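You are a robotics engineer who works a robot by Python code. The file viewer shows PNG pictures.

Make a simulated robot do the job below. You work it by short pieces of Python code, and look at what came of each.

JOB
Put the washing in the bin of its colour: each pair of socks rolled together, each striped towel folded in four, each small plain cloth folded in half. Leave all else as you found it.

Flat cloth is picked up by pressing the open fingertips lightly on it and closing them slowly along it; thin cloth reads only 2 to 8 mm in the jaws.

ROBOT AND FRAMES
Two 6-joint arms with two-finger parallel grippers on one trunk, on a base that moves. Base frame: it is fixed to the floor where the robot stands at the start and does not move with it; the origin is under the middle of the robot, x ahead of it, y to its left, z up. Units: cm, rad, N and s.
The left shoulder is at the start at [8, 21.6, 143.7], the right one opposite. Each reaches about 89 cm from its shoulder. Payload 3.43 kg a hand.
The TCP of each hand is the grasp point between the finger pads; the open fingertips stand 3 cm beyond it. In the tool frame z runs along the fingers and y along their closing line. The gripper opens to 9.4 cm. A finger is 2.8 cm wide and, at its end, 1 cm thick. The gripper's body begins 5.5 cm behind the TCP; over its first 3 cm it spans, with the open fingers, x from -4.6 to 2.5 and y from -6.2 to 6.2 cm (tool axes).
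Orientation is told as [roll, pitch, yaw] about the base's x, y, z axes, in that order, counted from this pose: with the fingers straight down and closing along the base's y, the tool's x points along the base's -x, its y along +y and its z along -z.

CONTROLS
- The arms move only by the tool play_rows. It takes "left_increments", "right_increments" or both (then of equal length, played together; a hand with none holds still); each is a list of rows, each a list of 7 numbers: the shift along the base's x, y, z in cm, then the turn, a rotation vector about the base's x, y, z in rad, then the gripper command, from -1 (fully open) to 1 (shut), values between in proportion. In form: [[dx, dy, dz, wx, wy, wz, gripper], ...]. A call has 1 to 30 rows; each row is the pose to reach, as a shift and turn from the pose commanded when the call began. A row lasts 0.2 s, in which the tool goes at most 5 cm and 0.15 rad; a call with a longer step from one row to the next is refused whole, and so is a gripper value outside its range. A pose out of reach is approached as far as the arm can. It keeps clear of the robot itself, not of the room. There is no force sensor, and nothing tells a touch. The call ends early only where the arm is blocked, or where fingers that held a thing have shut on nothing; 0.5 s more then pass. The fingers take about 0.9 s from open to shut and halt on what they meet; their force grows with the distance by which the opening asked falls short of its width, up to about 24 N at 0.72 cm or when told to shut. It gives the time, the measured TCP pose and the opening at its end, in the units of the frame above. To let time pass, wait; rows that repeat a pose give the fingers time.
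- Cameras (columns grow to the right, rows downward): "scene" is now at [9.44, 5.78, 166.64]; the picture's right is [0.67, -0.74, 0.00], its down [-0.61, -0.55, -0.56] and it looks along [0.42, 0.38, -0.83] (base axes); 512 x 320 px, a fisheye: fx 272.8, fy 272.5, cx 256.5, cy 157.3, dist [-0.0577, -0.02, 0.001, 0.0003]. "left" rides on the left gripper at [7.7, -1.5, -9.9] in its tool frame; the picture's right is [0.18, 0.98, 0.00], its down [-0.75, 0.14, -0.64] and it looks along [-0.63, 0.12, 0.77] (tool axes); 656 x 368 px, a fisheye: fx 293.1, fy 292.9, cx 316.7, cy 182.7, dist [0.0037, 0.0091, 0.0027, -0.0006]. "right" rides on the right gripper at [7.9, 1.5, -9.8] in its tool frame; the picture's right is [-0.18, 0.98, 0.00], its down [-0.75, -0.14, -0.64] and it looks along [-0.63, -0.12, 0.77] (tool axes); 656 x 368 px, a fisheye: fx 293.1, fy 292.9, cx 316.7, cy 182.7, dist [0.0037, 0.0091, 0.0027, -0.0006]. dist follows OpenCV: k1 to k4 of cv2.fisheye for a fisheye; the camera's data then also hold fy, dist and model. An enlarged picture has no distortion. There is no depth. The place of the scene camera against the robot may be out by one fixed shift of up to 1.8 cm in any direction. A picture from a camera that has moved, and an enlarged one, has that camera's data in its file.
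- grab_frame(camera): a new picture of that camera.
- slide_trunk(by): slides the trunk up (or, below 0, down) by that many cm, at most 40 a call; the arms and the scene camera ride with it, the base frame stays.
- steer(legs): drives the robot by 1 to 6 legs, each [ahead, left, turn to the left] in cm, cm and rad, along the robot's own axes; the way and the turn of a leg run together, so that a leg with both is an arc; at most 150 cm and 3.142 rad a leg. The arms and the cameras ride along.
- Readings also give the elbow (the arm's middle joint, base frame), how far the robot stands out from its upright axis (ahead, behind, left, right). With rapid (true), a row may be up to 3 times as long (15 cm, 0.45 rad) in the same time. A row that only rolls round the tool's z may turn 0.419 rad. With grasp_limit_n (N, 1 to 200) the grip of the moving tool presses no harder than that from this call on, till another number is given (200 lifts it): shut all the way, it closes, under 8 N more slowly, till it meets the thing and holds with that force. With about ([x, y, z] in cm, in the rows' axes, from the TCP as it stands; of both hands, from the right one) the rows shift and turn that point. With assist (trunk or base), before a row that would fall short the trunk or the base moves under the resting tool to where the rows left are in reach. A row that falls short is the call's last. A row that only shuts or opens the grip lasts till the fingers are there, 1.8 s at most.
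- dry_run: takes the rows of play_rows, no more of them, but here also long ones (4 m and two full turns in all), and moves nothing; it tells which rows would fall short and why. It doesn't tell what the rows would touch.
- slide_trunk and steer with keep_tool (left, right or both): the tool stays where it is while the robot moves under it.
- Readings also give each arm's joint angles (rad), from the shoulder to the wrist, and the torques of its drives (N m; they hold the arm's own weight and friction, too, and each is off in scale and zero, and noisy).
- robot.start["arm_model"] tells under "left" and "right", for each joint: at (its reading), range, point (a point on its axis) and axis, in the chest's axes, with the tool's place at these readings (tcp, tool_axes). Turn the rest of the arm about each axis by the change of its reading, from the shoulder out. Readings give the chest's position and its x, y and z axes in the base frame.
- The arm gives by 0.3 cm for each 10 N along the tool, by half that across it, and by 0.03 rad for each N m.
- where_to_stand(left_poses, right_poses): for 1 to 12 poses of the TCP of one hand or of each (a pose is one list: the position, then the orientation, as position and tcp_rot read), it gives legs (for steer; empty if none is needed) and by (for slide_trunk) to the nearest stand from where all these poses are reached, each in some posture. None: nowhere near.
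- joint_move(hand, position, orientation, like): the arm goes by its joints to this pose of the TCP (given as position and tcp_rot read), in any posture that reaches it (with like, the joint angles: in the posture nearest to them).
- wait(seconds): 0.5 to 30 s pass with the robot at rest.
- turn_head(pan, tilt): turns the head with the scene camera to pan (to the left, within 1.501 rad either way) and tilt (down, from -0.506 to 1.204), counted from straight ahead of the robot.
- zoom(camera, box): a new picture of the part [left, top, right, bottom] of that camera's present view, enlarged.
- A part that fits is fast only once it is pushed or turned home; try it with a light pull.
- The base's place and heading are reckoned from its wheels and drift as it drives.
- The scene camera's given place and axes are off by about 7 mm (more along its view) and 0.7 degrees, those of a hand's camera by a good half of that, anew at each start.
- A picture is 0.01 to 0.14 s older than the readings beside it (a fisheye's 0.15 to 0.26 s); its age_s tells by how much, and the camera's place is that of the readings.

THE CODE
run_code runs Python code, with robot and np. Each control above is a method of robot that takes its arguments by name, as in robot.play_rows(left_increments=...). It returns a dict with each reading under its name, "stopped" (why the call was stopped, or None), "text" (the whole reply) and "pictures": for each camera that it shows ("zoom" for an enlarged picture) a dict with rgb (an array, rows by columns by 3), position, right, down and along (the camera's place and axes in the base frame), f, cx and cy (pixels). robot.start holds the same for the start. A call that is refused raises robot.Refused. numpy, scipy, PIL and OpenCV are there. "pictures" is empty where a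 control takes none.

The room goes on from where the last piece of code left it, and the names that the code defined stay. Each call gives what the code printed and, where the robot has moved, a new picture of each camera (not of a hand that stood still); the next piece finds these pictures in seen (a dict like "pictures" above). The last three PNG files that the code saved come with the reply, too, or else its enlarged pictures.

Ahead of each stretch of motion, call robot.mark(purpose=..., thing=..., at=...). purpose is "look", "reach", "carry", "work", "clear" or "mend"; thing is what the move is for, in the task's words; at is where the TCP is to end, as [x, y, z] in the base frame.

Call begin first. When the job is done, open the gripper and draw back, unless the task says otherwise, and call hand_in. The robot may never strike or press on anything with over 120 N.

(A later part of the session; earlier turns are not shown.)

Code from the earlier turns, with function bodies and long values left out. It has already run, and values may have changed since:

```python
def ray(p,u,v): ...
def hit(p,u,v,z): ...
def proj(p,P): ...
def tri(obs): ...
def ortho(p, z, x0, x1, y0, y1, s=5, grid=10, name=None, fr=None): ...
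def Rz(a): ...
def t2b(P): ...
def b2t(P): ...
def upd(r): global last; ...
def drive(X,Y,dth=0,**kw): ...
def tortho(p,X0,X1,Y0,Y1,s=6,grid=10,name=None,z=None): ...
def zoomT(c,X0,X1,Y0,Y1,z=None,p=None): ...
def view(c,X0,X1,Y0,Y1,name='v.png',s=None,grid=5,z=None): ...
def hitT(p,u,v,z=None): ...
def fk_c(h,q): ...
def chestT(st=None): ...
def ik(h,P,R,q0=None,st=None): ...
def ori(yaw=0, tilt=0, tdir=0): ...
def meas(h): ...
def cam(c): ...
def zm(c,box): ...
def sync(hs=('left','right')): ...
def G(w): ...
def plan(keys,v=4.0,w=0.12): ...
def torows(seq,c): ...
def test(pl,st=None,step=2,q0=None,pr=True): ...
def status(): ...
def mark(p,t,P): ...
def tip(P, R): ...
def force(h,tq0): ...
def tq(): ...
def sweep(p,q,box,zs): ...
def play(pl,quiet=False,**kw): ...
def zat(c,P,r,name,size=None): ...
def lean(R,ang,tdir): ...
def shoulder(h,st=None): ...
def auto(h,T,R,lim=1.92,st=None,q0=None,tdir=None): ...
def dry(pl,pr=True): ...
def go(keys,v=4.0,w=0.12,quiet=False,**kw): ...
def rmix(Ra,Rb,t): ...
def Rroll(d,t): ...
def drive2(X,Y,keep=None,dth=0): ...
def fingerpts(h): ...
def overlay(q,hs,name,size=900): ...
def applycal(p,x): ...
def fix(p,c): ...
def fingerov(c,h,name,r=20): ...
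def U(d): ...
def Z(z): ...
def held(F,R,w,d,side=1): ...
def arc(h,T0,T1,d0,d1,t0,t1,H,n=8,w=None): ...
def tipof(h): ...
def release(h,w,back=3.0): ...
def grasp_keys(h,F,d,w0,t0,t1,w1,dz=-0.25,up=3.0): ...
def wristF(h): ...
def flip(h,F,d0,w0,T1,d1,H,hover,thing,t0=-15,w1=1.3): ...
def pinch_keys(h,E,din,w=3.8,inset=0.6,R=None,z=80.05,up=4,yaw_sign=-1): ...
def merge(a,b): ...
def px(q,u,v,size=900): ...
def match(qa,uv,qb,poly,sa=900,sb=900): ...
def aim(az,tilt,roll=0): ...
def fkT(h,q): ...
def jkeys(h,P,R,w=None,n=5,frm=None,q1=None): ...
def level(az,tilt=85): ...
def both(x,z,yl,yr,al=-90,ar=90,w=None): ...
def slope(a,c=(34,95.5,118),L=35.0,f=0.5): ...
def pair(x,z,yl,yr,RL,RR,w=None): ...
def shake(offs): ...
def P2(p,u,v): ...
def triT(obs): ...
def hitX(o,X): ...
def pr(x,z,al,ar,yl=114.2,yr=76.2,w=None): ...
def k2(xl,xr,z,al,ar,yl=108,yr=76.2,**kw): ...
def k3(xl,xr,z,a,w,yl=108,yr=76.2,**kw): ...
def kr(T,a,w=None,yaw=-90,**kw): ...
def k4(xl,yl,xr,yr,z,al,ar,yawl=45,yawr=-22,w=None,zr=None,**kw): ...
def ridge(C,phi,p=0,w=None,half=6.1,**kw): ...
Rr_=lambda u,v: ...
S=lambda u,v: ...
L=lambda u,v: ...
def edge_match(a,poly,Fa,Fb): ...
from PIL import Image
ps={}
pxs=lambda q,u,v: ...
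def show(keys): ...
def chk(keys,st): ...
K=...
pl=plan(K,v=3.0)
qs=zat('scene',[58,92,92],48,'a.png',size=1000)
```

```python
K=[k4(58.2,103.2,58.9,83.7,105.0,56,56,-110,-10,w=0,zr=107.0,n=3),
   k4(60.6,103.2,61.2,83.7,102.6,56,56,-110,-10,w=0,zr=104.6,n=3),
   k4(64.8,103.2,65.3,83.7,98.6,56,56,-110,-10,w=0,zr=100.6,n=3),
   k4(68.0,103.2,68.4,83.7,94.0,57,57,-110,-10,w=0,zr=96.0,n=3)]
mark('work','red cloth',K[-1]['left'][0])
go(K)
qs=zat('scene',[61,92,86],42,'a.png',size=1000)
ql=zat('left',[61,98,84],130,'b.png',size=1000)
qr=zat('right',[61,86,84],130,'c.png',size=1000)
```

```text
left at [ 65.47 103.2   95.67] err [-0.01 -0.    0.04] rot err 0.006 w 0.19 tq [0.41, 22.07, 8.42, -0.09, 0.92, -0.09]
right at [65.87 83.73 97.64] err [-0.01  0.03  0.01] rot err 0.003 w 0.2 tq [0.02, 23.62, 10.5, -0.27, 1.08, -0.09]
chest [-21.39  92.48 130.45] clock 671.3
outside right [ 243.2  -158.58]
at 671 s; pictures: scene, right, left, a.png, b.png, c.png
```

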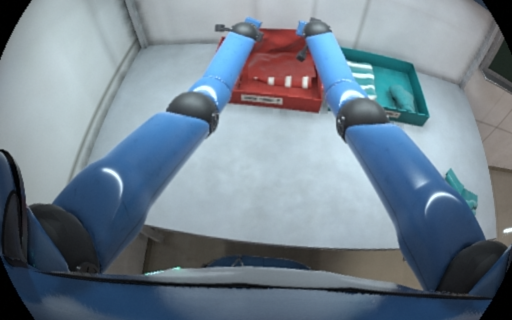

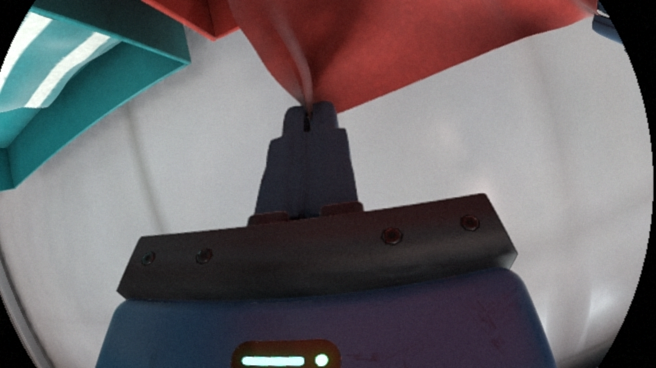

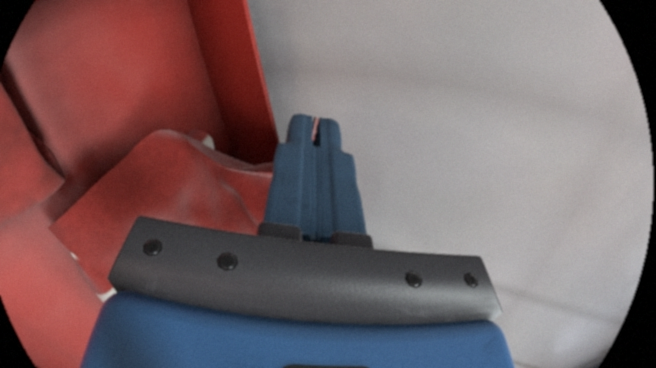

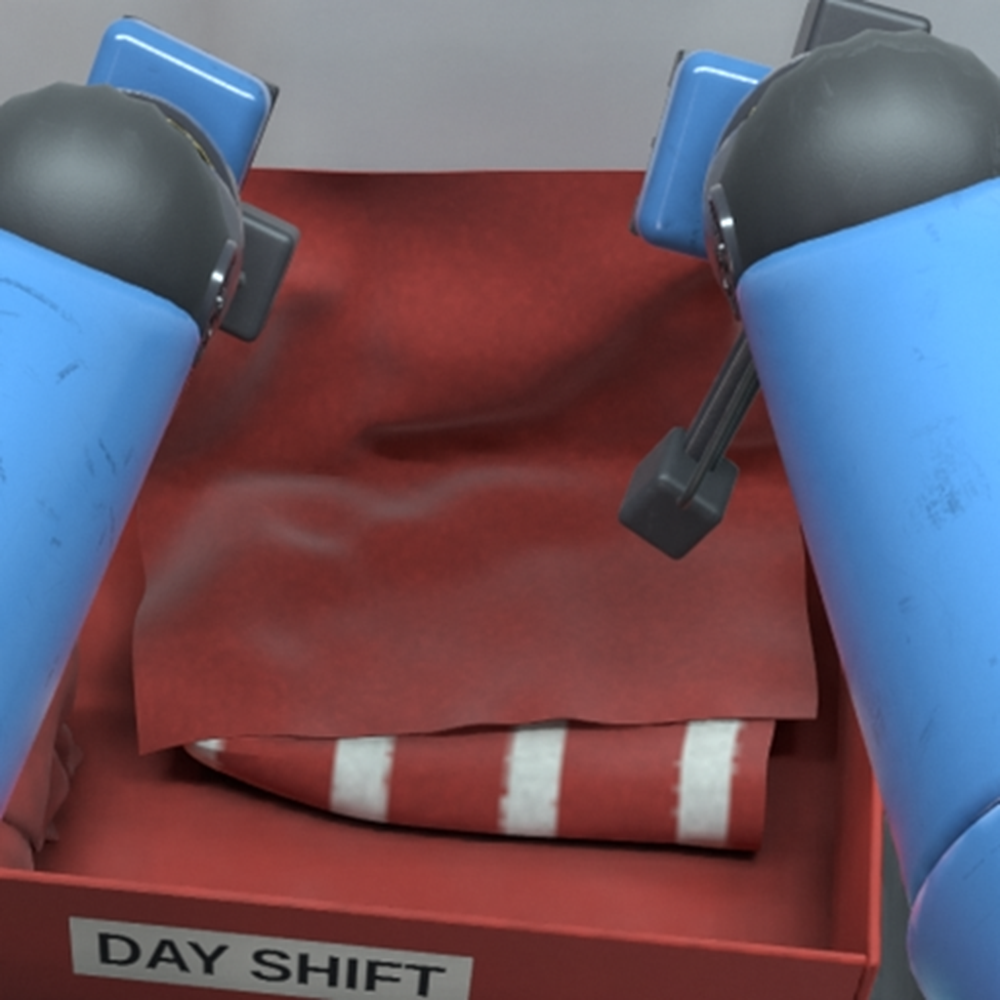

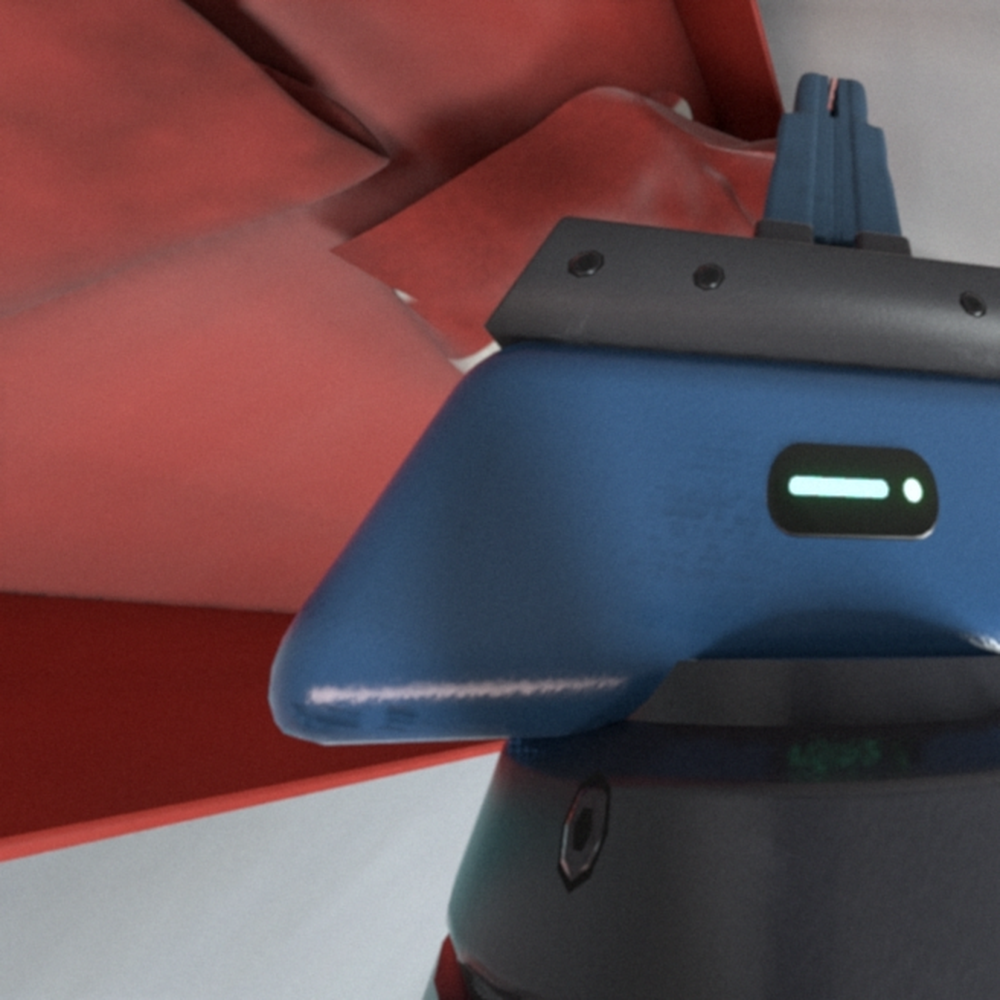

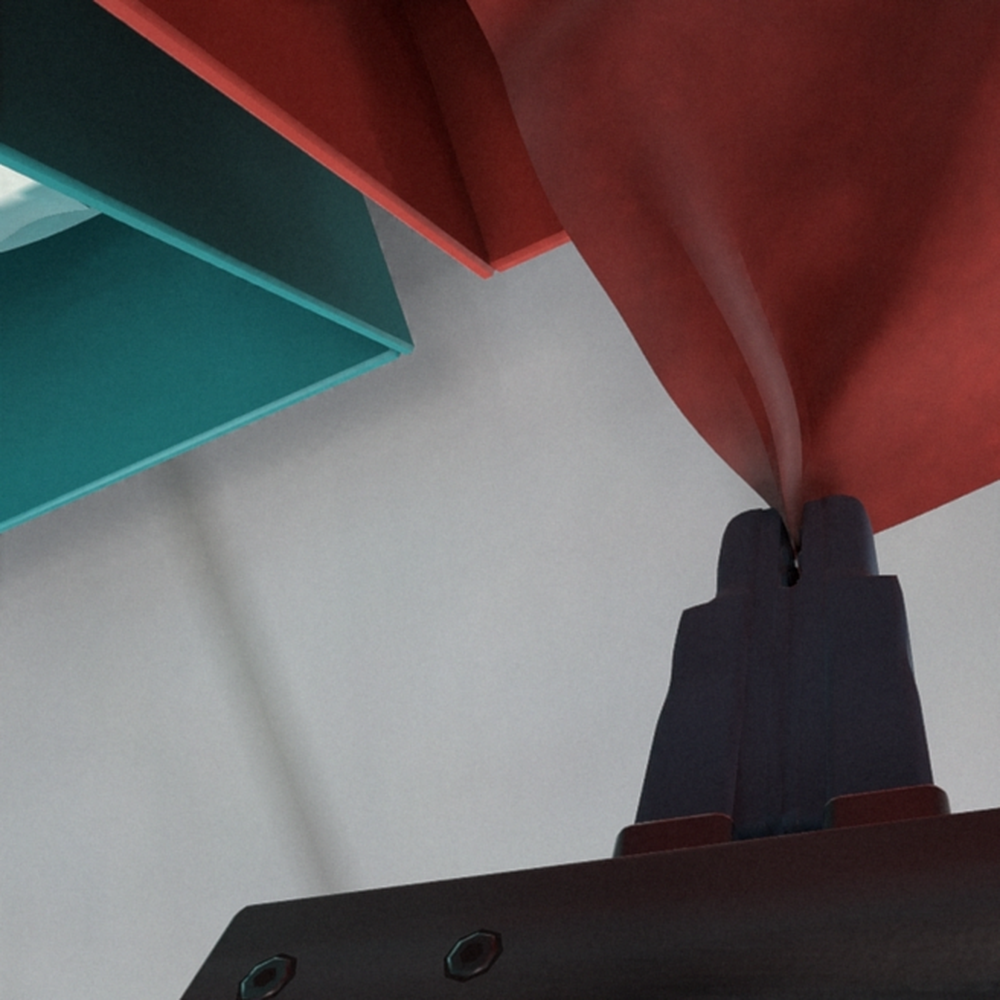

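```python
print('LL',triT([pxs(qs,139,753),pxs(ql,331,250)]))
for z_ in (82.5,83):
    print(hitT(*pxs(qs,817,719),z=z_),hitT(*pxs(qs,500,725),z=z_),hitT(*pxs(qs,500,470),z=z_),hitT(*pxs(qs,805,520),z=z_))
def camlow(h,T,R):
    P=tip(np.array(T,float),R)
    off=np.array([7.9,1.5,-9.8]) if h=='right' else np.array([7.7,-1.5,-9.9])
    pts=[P+R@off]
    for x_ in (-4.6,2.5):
        for y_ in (-6.2,6.2):
            for z_ in (-5.5,-8.5,-11): pts.append(P+R@np.array([x_,y_,z_]))
    pts=np.array(pts); print('cam',pts[0]); b=pts[1:]; print(b[np.argsort(b[:,2])[:5]])
camlow('left',[57,102,84.6],lean(ori(-110),40,180))
camlow('right',[58,83,84.6],lean(ori(-10),33,180))
```

```text
LL (array([ 55. , 103.2,  82. ]), array([0., 0.]))
[58.31 79.59 82.5 ] [57.   90.65 82.5 ] [69.63 91.25 82.5 ] [68.06 79.96 82.5 ]
[57.81 79.69 83.  ] [56.51 90.67 83.  ] [69.05 91.27 83.  ] [67.49 80.07 83.  ]
cam [ 49.65 109.75  95.27]
[[ 45.87  99.8   86.36]
 [ 47.73 106.47  87.92]
 [ 43.94  99.8   88.65]
 [ 45.8  106.47  90.21]
 [ 42.33  99.8   90.57]]
cam [44.72 85.85 91.24]
[[50.4  77.33 89.8 ]
 [52.21 89.54 90.97]
 [48.77 77.33 92.32]
 [50.57 89.54 93.49]
 [56.27 76.1  93.61]]
at 671 s; pictures: none, as the robot has not moved
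```

```python
K=[k4(66.3,103.1,68.5,83.7,92.0,54,55,-110,-10,w=0,zr=93.3,n=3),
   k4(63.6,102.9,66.0,83.5,89.2,47,47,-110,-10,w=0,zr=90.0,n=3),
   k4(60.2,102.6,62.3,83.2,86.4,40,38,-110,-10,w=0,zr=86.9,n=3),
   k4(57.2,102.4,58.7,82.9,84.6,36,33,-110,-10,w=0,zr=84.5,n=3)]
mark('work','red cloth',K[-1]['left'][0])
go(K)
qs=zat('scene',[61,92,84],38,'a.png',size=1000)
ql=zat('left',[61,100,84],150,'b.png',size=1000)
qr=zat('right',[59,86,84],150,'c.png',size=1000)
```

```text
left at [ 55.46 102.42  87.05] err [0.03 0.02 0.02] rot err 0.011 w 0.19 tq [0.6, 20.0, 8.03, -0.17, 0.62, -0.08]
right at [57.07 82.9  87.01] err [-0.    0.   -0.01] rot err 0.005 w 0.2 tq [0.26, 22.32, 9.38, -0.3, 0.71, -0.06]
chest [-21.34  92.47 130.39] clock 675.1
at 675 s; pictures: scene, right, left, a.png, b.png, c.png
```

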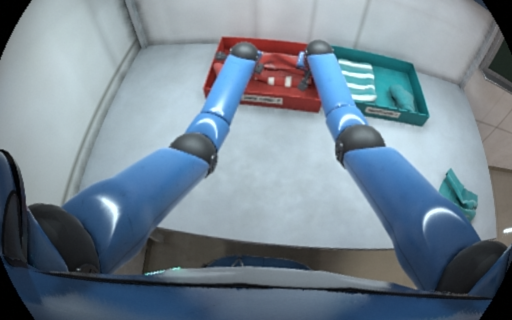

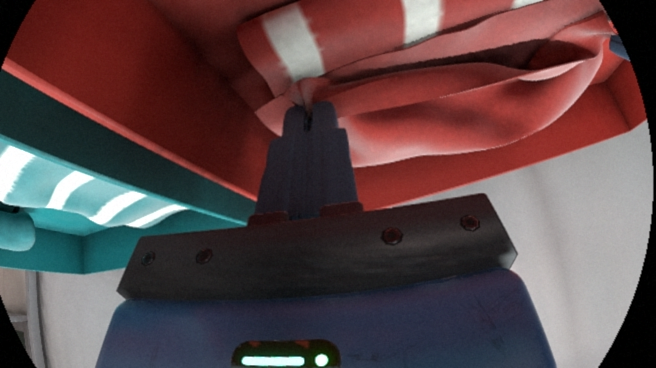

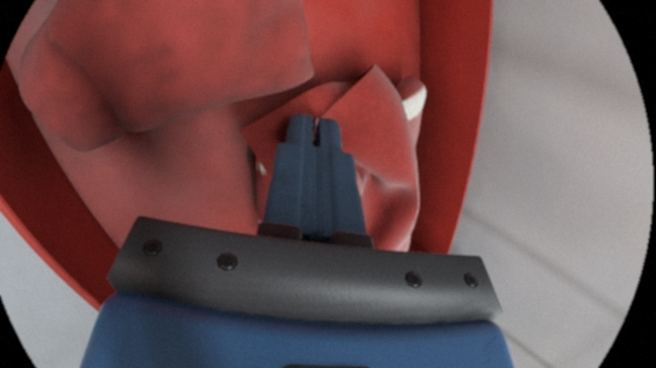

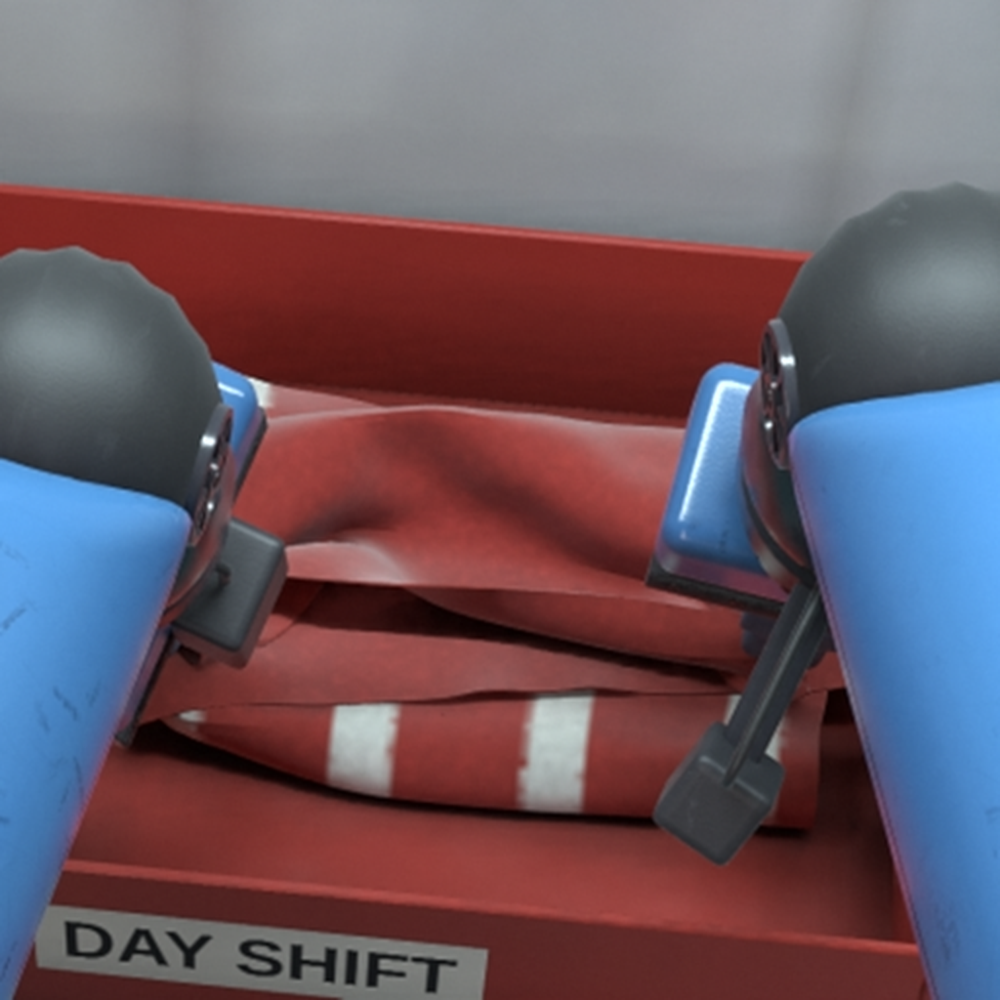

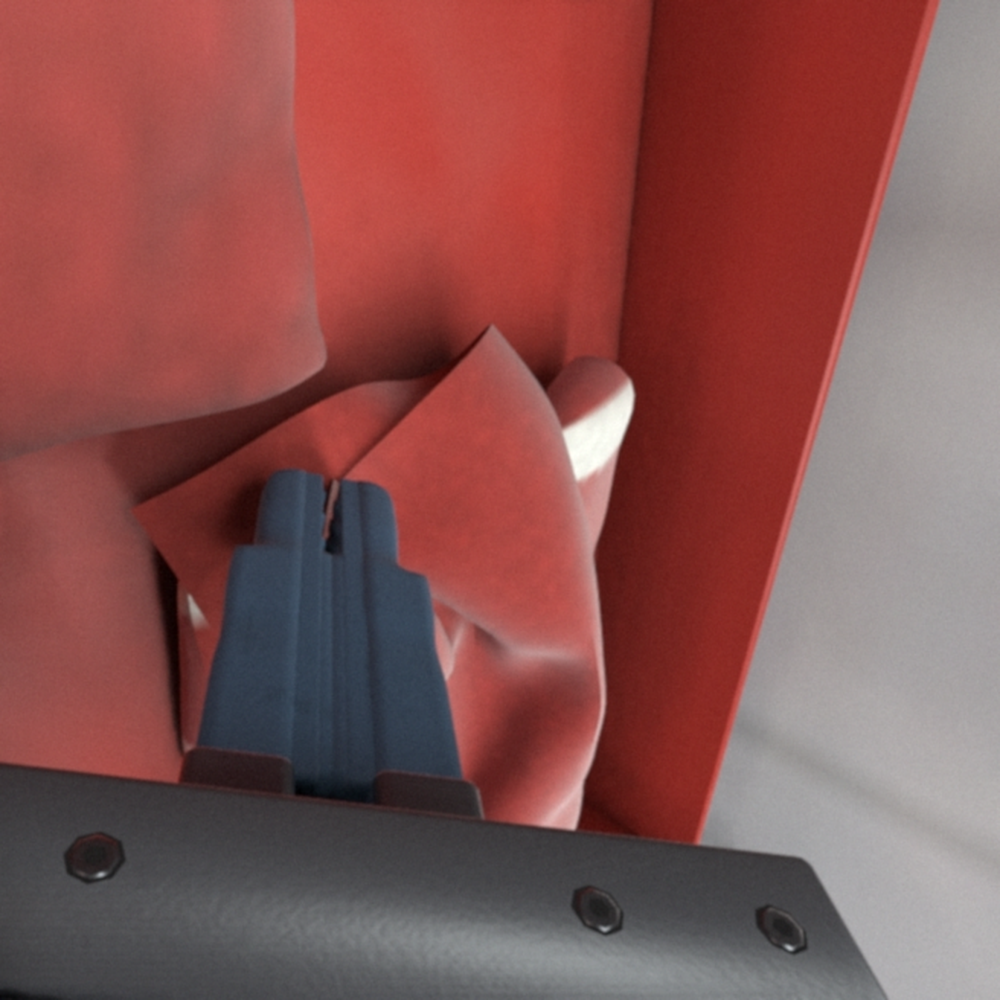

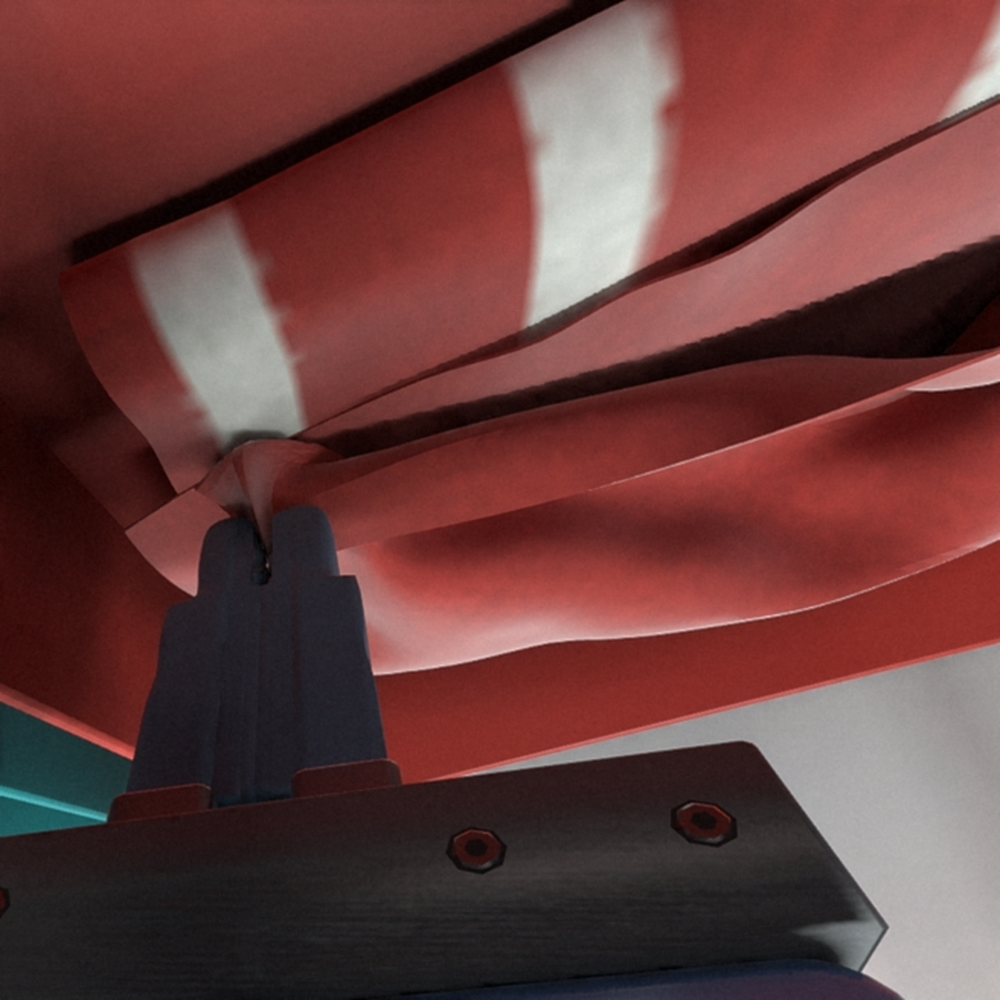

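```python
for z_ in (83,83.7,84.4):
    print(z_,'scene fold',hitT(*pxs(qs,680,430),z=z_),hitT(*pxs(qs,560,418),z=z_),hitT(*pxs(qs,440,408),z=z_),' right cam',hitT(*pxs(qr,378,675),z=z_),hitT(*pxs(qr,700,632),z=z_),hitT(*pxs(qr,995,542),z=z_))
print('edge cross',triT([pxs(qs,415,586),pxs(qr,915,388)]))
print('LR',hitT(*pxs(qr,126,528),z=82.6))
print('left fold tip',hitT(*pxs(ql,491,324),z=82.5),hitT(*pxs(ql,491,324),z=83.5),'LL',hitT(*pxs(ql,134,509),z=82))
for uv in [(680,602),(560,590)]:
    for uv2 in [(340,550),(450,522),(600,487),(750,443)]:
        print(uv,uv2,triT([pxs(qs,*uv),pxs(qr,*uv2)]))
```

```text
83 scene fold [68.07 86.01 83.  ] [68.26 89.91 83.  ] [68.36 93.82 83.  ]  right cam [70.27 83.29 83.  ] [75.82 95.28 83.  ] [ 74.76 104.65  83.  ]
83.7 scene fold [67.27 86.09 83.7 ] [67.46 89.95 83.7 ] [67.56 93.82 83.7 ]  right cam [68.32 83.47 83.7 ] [73.43 94.51 83.7 ] [ 72.45 103.13  83.7 ]
84.4 scene fold [66.47 86.17 84.4 ] [66.65 89.99 84.4 ] [66.75 93.82 84.4 ]  right cam [66.37 83.65 84.4 ] [71.04 93.73 84.4 ] [ 70.15 101.61  84.4 ]
edge cross (array([58.5, 94.1, 85. ]), array([0.06, 0.06]))
LR [58.07 80.01 82.6 ]
left fold tip [ 64.46 103.99  82.5 ] [ 63.45 104.45  83.5 ] LL [ 54.74 103.35  82.  ]
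(680, 602) (340, 550) (array([59.4, 85.1, 84. ]), array([0.89, 0.89]))
(680, 602) (450, 522) (array([58.6, 86.2, 84.7]), array([0.21, 0.21]))
(680, 602) (600, 487) (array([54.2, 87.1, 88.1]), array([0.97, 0.97]))
(680, 602) (750, 443) (array([51.7, 87.4, 89.9]), array([1.3, 1.3]))
(560, 590) (340, 550) (array([56.7, 87.1, 86.1]), array([2.71, 2.71]))
(560, 590) (450, 522) (array([62.9, 88.1, 81.6]), array([1.48, 1.48]))
(560, 590) (600, 487) (array([59.6, 89.5, 84.2]), array([0.18, 0.18]))
(560, 590) (750, 443) (array([56.2, 90.1, 86.7]), array([0.49, 0.49]))
at 675 s; pictures: none, as the robot has not moved
```

```python
K=[k4(57.0,102.4,57.6,82.8,84.7,36,33,-110,-10,w=0,zr=85.0,n=2),
   k4(56.9,102.4,57.4,82.8,84.9,36,33,-110,-10,w=2.6,zr=85.1,n=3),
   {'n':1},
   k4(55.0,103.0,55.8,82.6,87.5,36,33,-110,-10,w=3.0,zr=88.0,n=3),
   k4(46,108,46,78,96,36,33,-100,-10,w=4.4,zr=96),
   k4(32,114,32,71,98,30,30,-80,-10,w=4.4,zr=98)]
mark('clear','red cloth',K[-1]['left'][0])
go(K)
qs=zat('scene',[61,92,84],36,'a.png',size=1000)
view('scene',42,76,74,120,'b.png',z=83)
ql=zat('left',[61,92,83],70,'c.png',size=1000)
```

```text
left at [ 30.51 114.05 100.62] err [0.01 0.05 0.02] rot err 0.008 w 4.39 tq [0.48, 10.49, 5.8, 0.01, 0.66, -0.07]
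right at [ 30.44  71.03 100.58] err [-0.06  0.03 -0.02] rot err 0.005 w 4.4 tq [0.42, 11.59, 7.14, -0.08, 0.69, -0.08]
chest [-21.33  92.49 130.39] clock 680.1
at 680 s; pictures: scene, right, left, a.png, b.png, c.png
```

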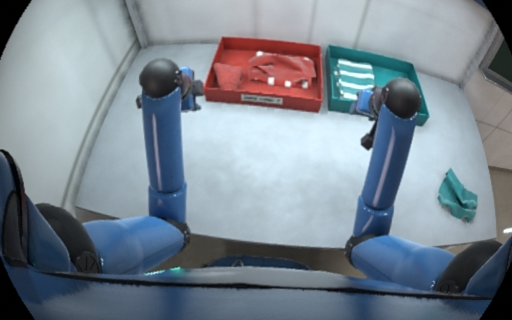

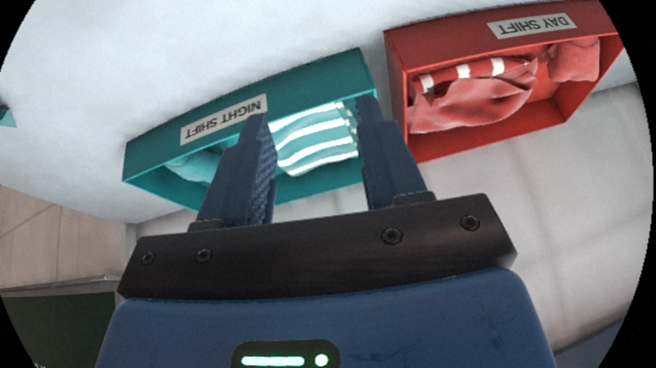

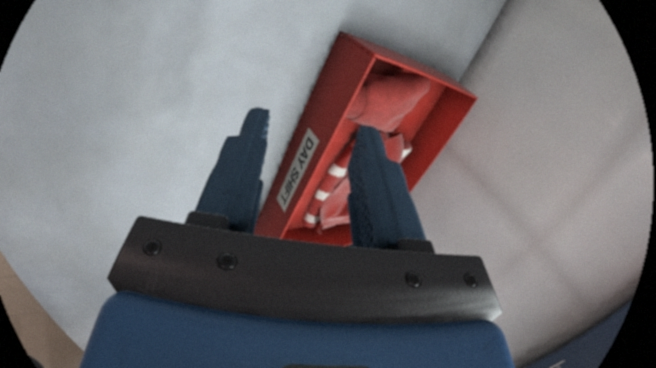

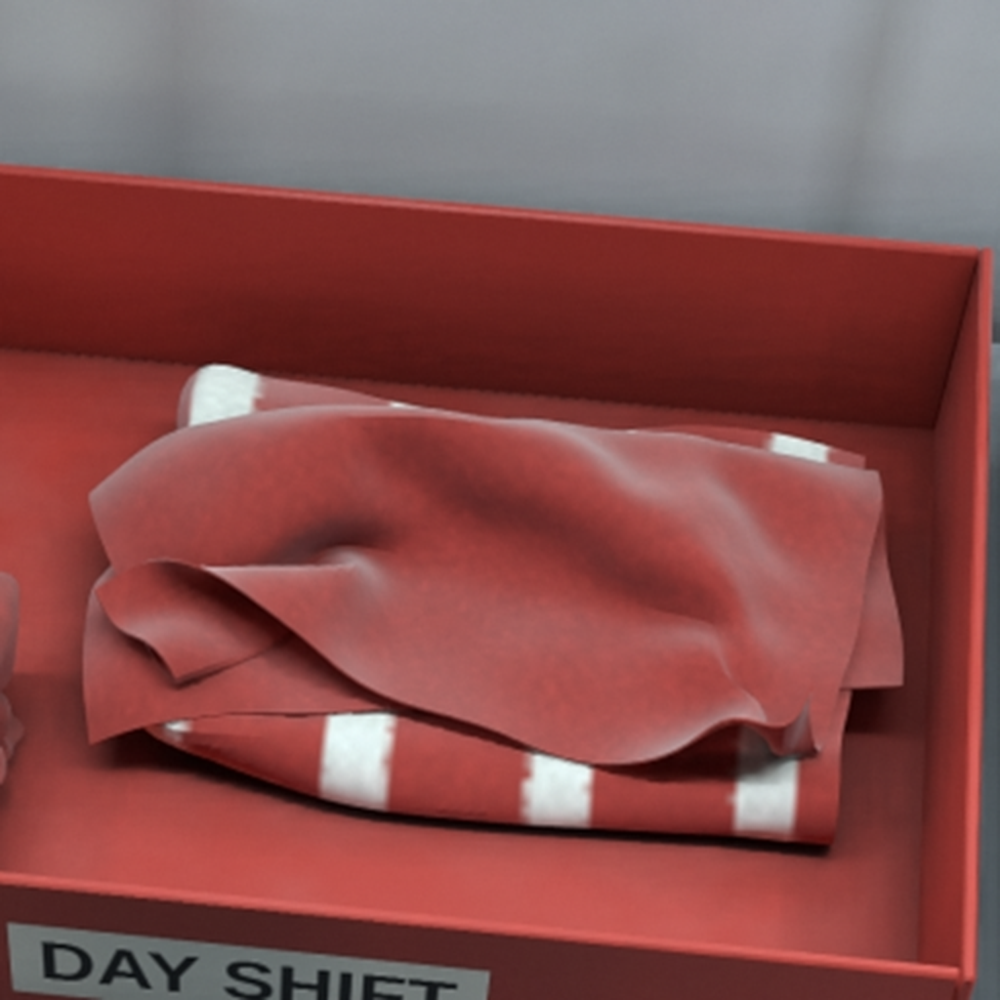

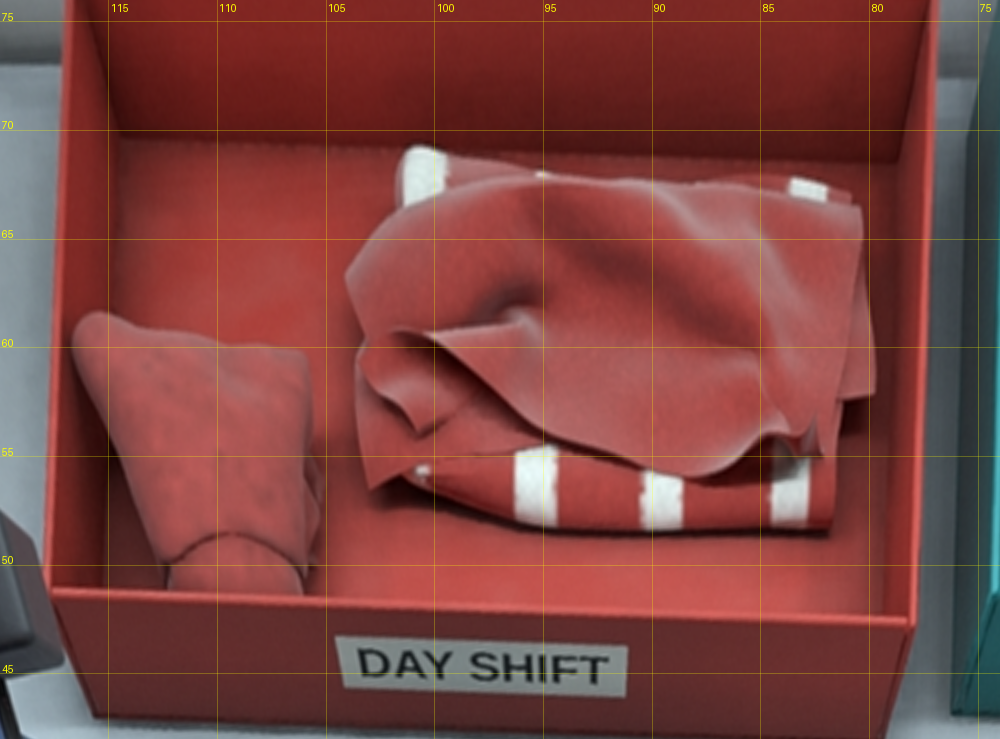

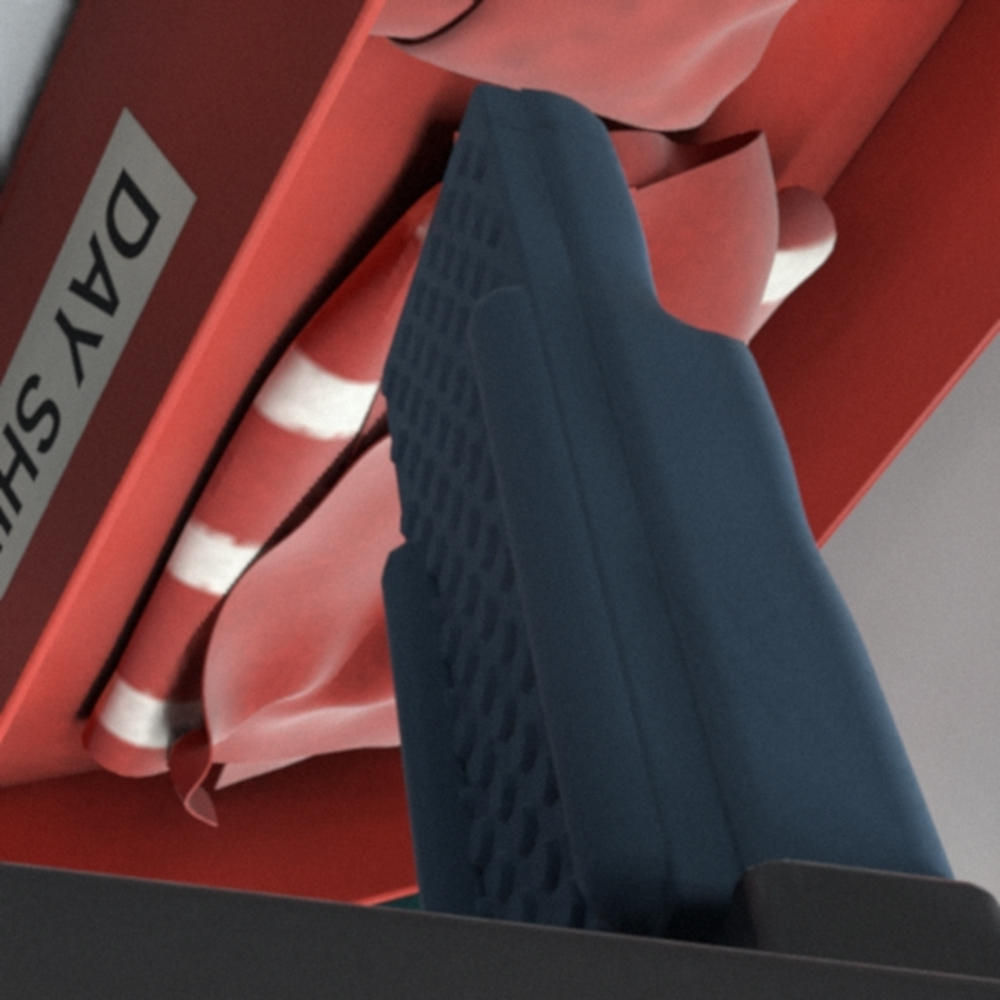

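```python
qs=zat('scene',[58,100,83],20,'a.png',size=1000)
qr=zat('right',[58,99,83],32,'b.png',size=1000)
qr2=zat('right',[59,92,83],75,'c.png',size=1000)
```

```text
at 680 s; pictures: a.png, b.png, c.png
```

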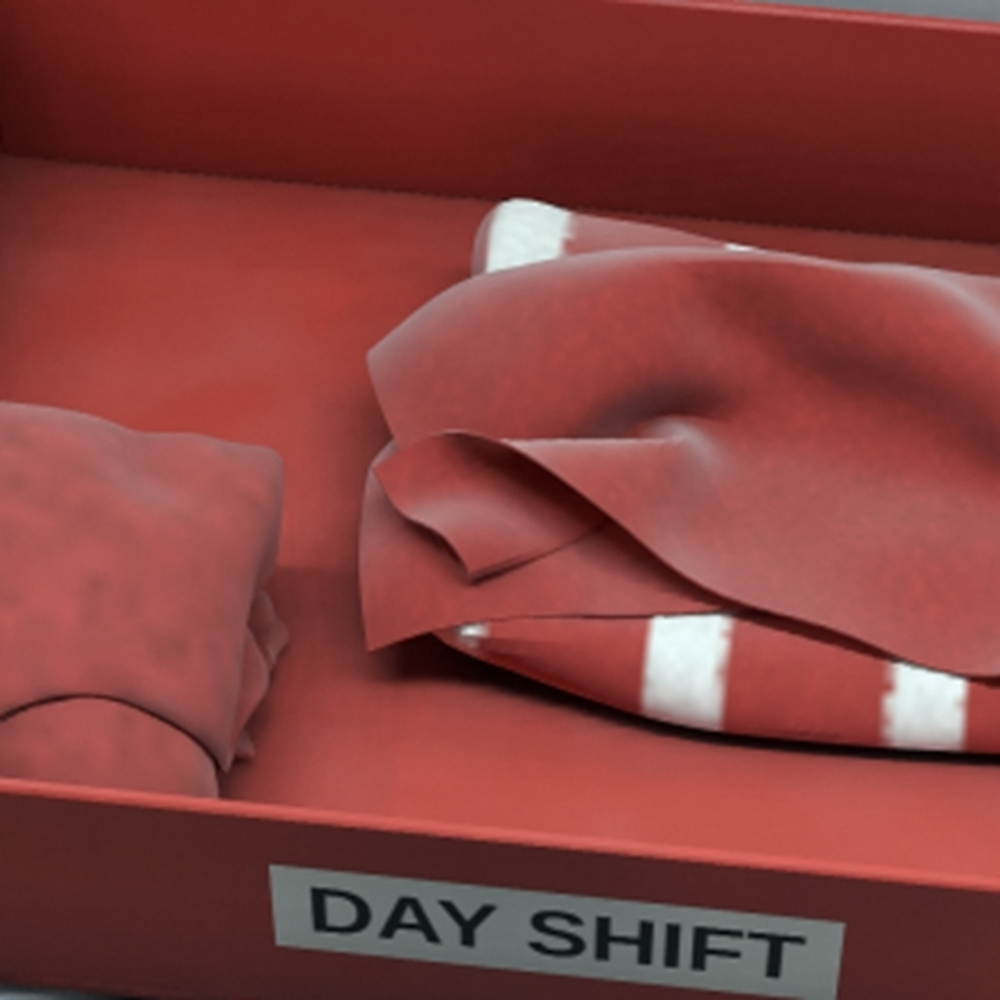

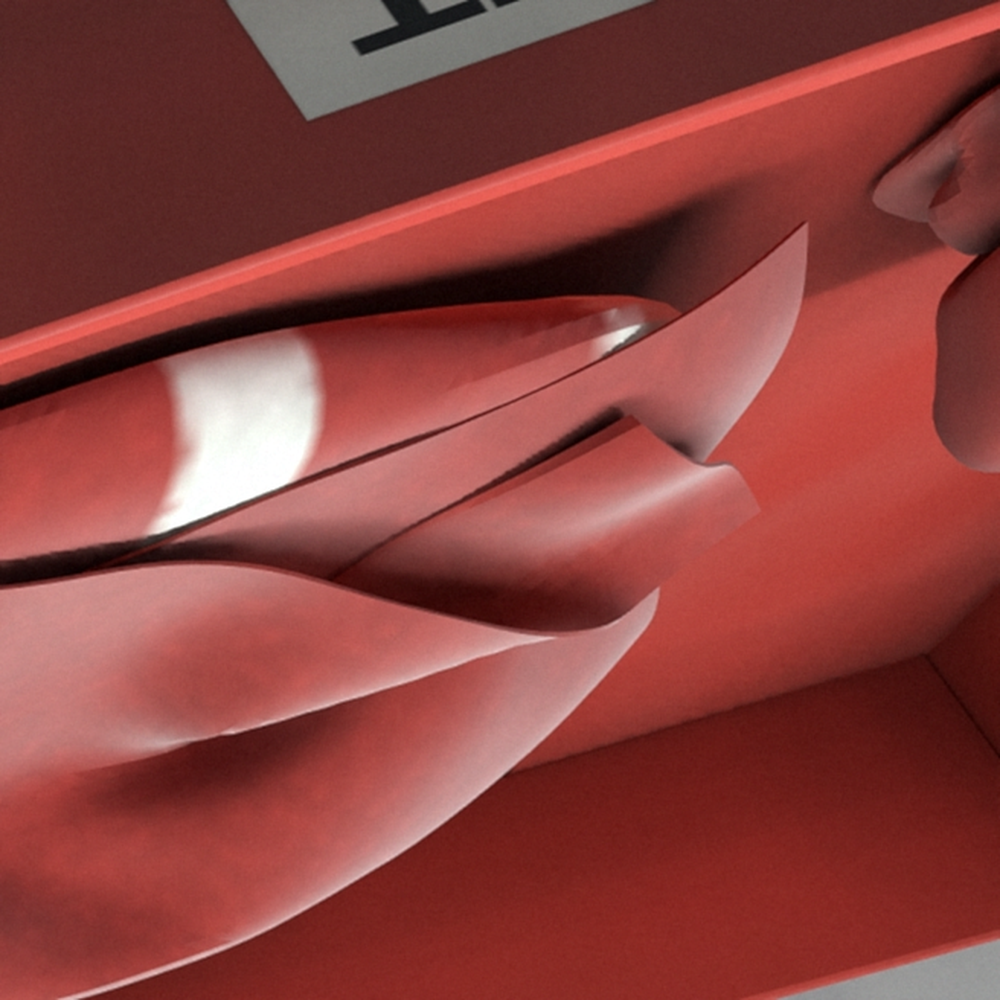

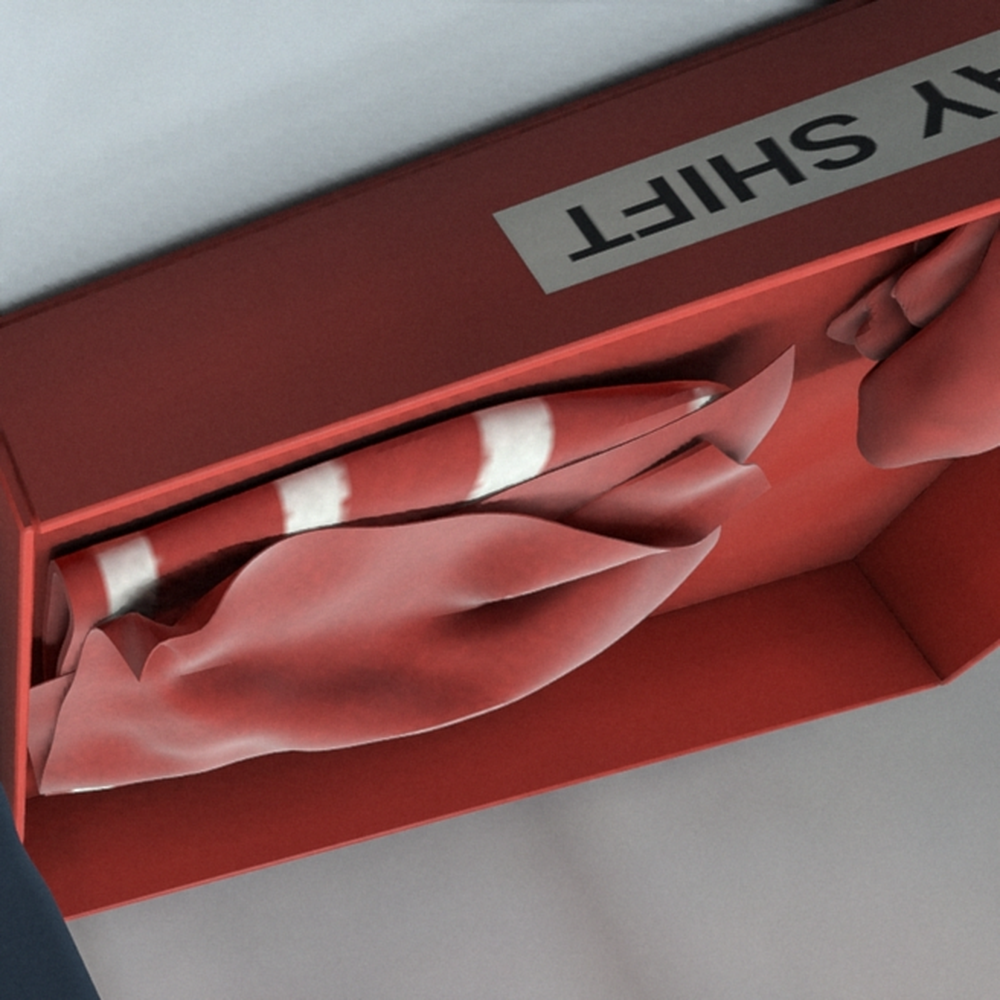

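```python
print('A',triT([pxs(qs,372,467),pxs(qr,758,511)]))
print('B',triT([pxs(qs,470,578),pxs(qr,630,416)]))
print('LL',triT([pxs(qs,368,650),pxs(qr,806,222)]))
print('foldL',triT([pxs(qs,367,355),pxs(qr,658,590)]))
print('ridge',triT([pxs(qs,470,433),pxs(qr,560,635)]))
print('kink',triT([pxs(qs,430,528),pxs(qr,722,463)]))
qs3=zat('scene',[61,92,84],36,'a.png',size=1000)
print('R top',triT([pxs(qs3,810,697),pxs(qr2,138,682),pxs(ql,216,826)]))
print('R base',triT([pxs(qs3,818,754),pxs(qr2,92,628)]))
print('LR',hitT(*pxs(qs3,902,686),z=82.5))
print('foldR',triT([pxs(qs3,879,472),pxs(qr2,40,792)]))
```

```text
A (array([ 58.5, 103.4,  83.8]), array([0.03, 0.03]))
B (array([ 55.9, 100.8,  83.1]), array([0.03, 0.03]))
LL (array([ 54.7, 103.2,  81.6]), array([0.05, 0.05]))
foldL (array([ 62.8, 104.3,  82.8]), array([0.5, 0.5]))
ridge (array([ 59.7, 101.1,  84.2]), array([0.09, 0.09]))
kink (array([ 56.4, 101.8,  84.1]), array([0.05, 0.05]))
R top (array([54.7, 82.8, 85.6]), array([0.09, 0.13, 0.04]))
R base (array([55. , 82.1, 82.9]), array([0.02, 0.02]))
LR [58.3  79.62 82.5 ]
foldR (array([66.8, 80.4, 82.6]), array([0.08, 0.08]))
at 680 s; pictures: a.png
```

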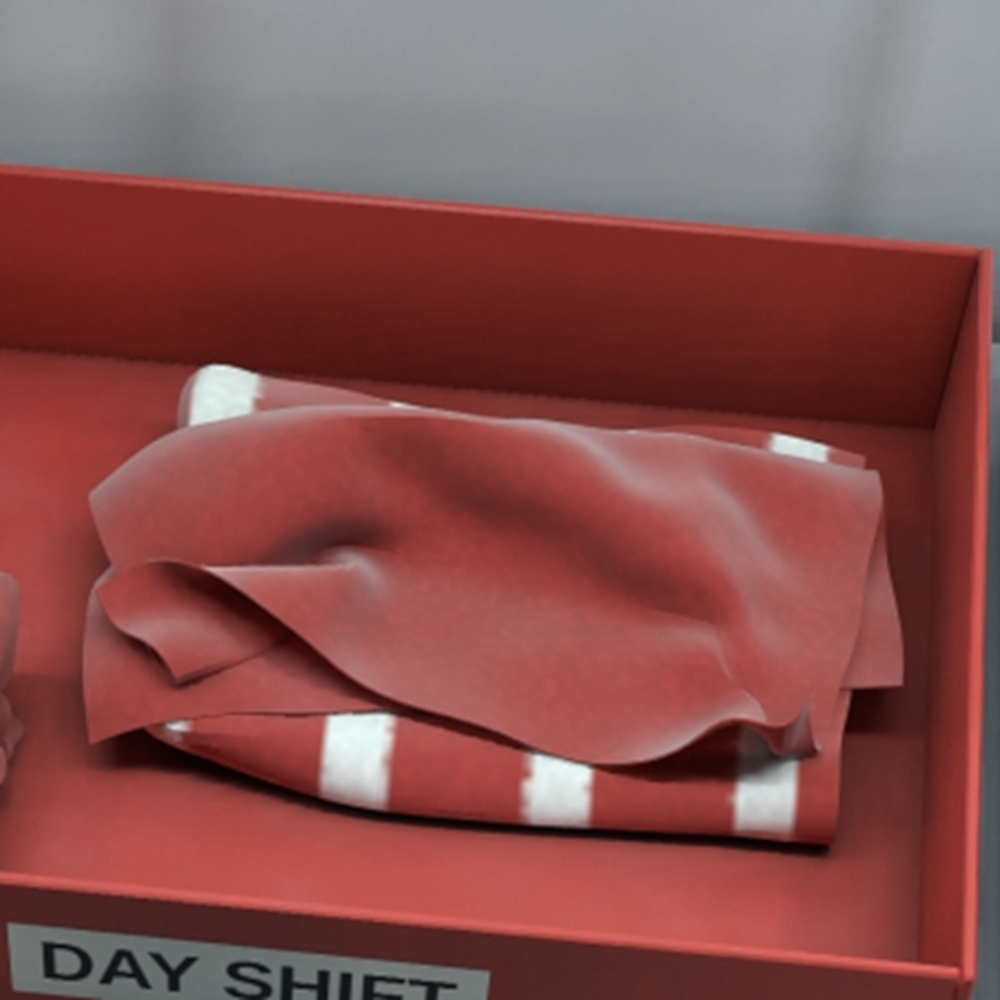

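```python
K=[k4(58.3,102.5,55,82.8,83.3,20,20,0,-60,zr=83.8),k4(58.3,102.5,55,82.8,83.3,14,14,0,-60,zr=83.8),k4(68.5,102.5,72,81.5,92.5,56,62,-90,-60),k4(56.4,102.4,60,81.2,84.8,38,38,-100,-60)]
for zc in (119,122,125):
    print(zc); chk(K,(-21.35,92.5,zc))
camlow('left',[58.3,102.5,83.3],lean(ori(0),20,180))
camlow('right',[55,82.8,83.8],lean(ori(-60),20,180))
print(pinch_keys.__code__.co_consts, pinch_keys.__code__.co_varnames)
show(pinch_keys('left',np.array([58.4,104.6]),270,w=3.4,inset=0.0,R=lean(ori(0),20,180),z=83.0))
```

```text
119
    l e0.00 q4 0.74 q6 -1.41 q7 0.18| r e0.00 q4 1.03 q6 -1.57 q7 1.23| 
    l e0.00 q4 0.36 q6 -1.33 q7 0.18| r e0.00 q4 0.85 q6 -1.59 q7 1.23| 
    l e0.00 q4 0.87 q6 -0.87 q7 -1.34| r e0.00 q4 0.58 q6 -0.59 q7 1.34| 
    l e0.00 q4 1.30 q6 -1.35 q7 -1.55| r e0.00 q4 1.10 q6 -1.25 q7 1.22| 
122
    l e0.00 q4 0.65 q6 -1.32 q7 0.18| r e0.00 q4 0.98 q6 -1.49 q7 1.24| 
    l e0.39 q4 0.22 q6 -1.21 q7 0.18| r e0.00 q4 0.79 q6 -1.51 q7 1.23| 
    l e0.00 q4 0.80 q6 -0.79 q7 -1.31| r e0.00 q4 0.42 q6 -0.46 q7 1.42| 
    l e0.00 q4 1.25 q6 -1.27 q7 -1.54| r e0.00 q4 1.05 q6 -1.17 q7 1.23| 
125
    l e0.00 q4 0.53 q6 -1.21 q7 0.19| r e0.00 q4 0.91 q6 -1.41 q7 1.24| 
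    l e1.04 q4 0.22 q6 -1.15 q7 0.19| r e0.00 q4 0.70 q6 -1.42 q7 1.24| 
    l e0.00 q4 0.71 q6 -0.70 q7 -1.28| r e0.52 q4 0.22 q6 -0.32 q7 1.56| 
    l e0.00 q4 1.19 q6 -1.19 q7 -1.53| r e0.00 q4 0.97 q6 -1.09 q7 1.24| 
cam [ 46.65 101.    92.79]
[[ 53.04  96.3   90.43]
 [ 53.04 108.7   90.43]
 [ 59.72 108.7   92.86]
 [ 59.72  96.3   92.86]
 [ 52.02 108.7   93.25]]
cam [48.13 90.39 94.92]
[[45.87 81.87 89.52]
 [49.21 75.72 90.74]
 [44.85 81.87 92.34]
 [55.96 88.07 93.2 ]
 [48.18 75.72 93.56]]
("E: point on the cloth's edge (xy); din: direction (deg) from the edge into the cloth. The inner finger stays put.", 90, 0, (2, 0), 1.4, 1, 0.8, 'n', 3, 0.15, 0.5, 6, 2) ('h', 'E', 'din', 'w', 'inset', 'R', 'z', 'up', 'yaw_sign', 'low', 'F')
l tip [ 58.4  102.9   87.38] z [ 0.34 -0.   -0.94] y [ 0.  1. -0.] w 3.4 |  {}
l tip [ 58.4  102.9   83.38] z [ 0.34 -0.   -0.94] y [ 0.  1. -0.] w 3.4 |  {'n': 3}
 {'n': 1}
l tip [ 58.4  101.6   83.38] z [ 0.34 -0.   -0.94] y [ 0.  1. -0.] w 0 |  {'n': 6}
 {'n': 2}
at 680 s; pictures: none, as the robot has not moved
```

```python
RLg=lean(ori(0),20,180); RRg=lean(ori(-60),18,180)
K=[k4(46,106,45,79,100,26,26,-40,-35,w=3.4,zr=100),
   {'left':(tip(np.array([57.6,102.9,96.6]),RLg),RLg,3.4),'right':(tip(np.array([54.3,82.9,97.4]),RRg),RRg,3.2)}]
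mark('mend','red cloth',K[-1]['left'][0]-np.array([0,0,10]))
go(K,quiet=True)
upd(robot.slide_trunk(by=-10)); upd(robot.wait(seconds=0.5)); sync(); status()
print(tipof('left'),tipof('right'))
ql=zat('left',[58,102,84.5],80,'a.png',size=1000)
qr=zat('right',[55,83,85],80,'b.png',size=1000)
```

```text
left at [ 56.6  102.94  89.48] err [0. 0. 0.] rot err 0.000 w 3.39 tq [0.36, 22.38, 7.56, -0.04, 0.41, -0.03]
right at [53.24 82.9  90.31] err [0. 0. 0.] rot err 0.000 w 3.1 tq [0.04, 22.68, 9.15, -0.15, 0.42, -0.05]
chest [-21.35  92.48 120.35] clock 685.8
[ 57.62 102.95  86.66] [54.17 82.9  87.46]
at 686 s; pictures: scene, right, left, a.png, b.png
```

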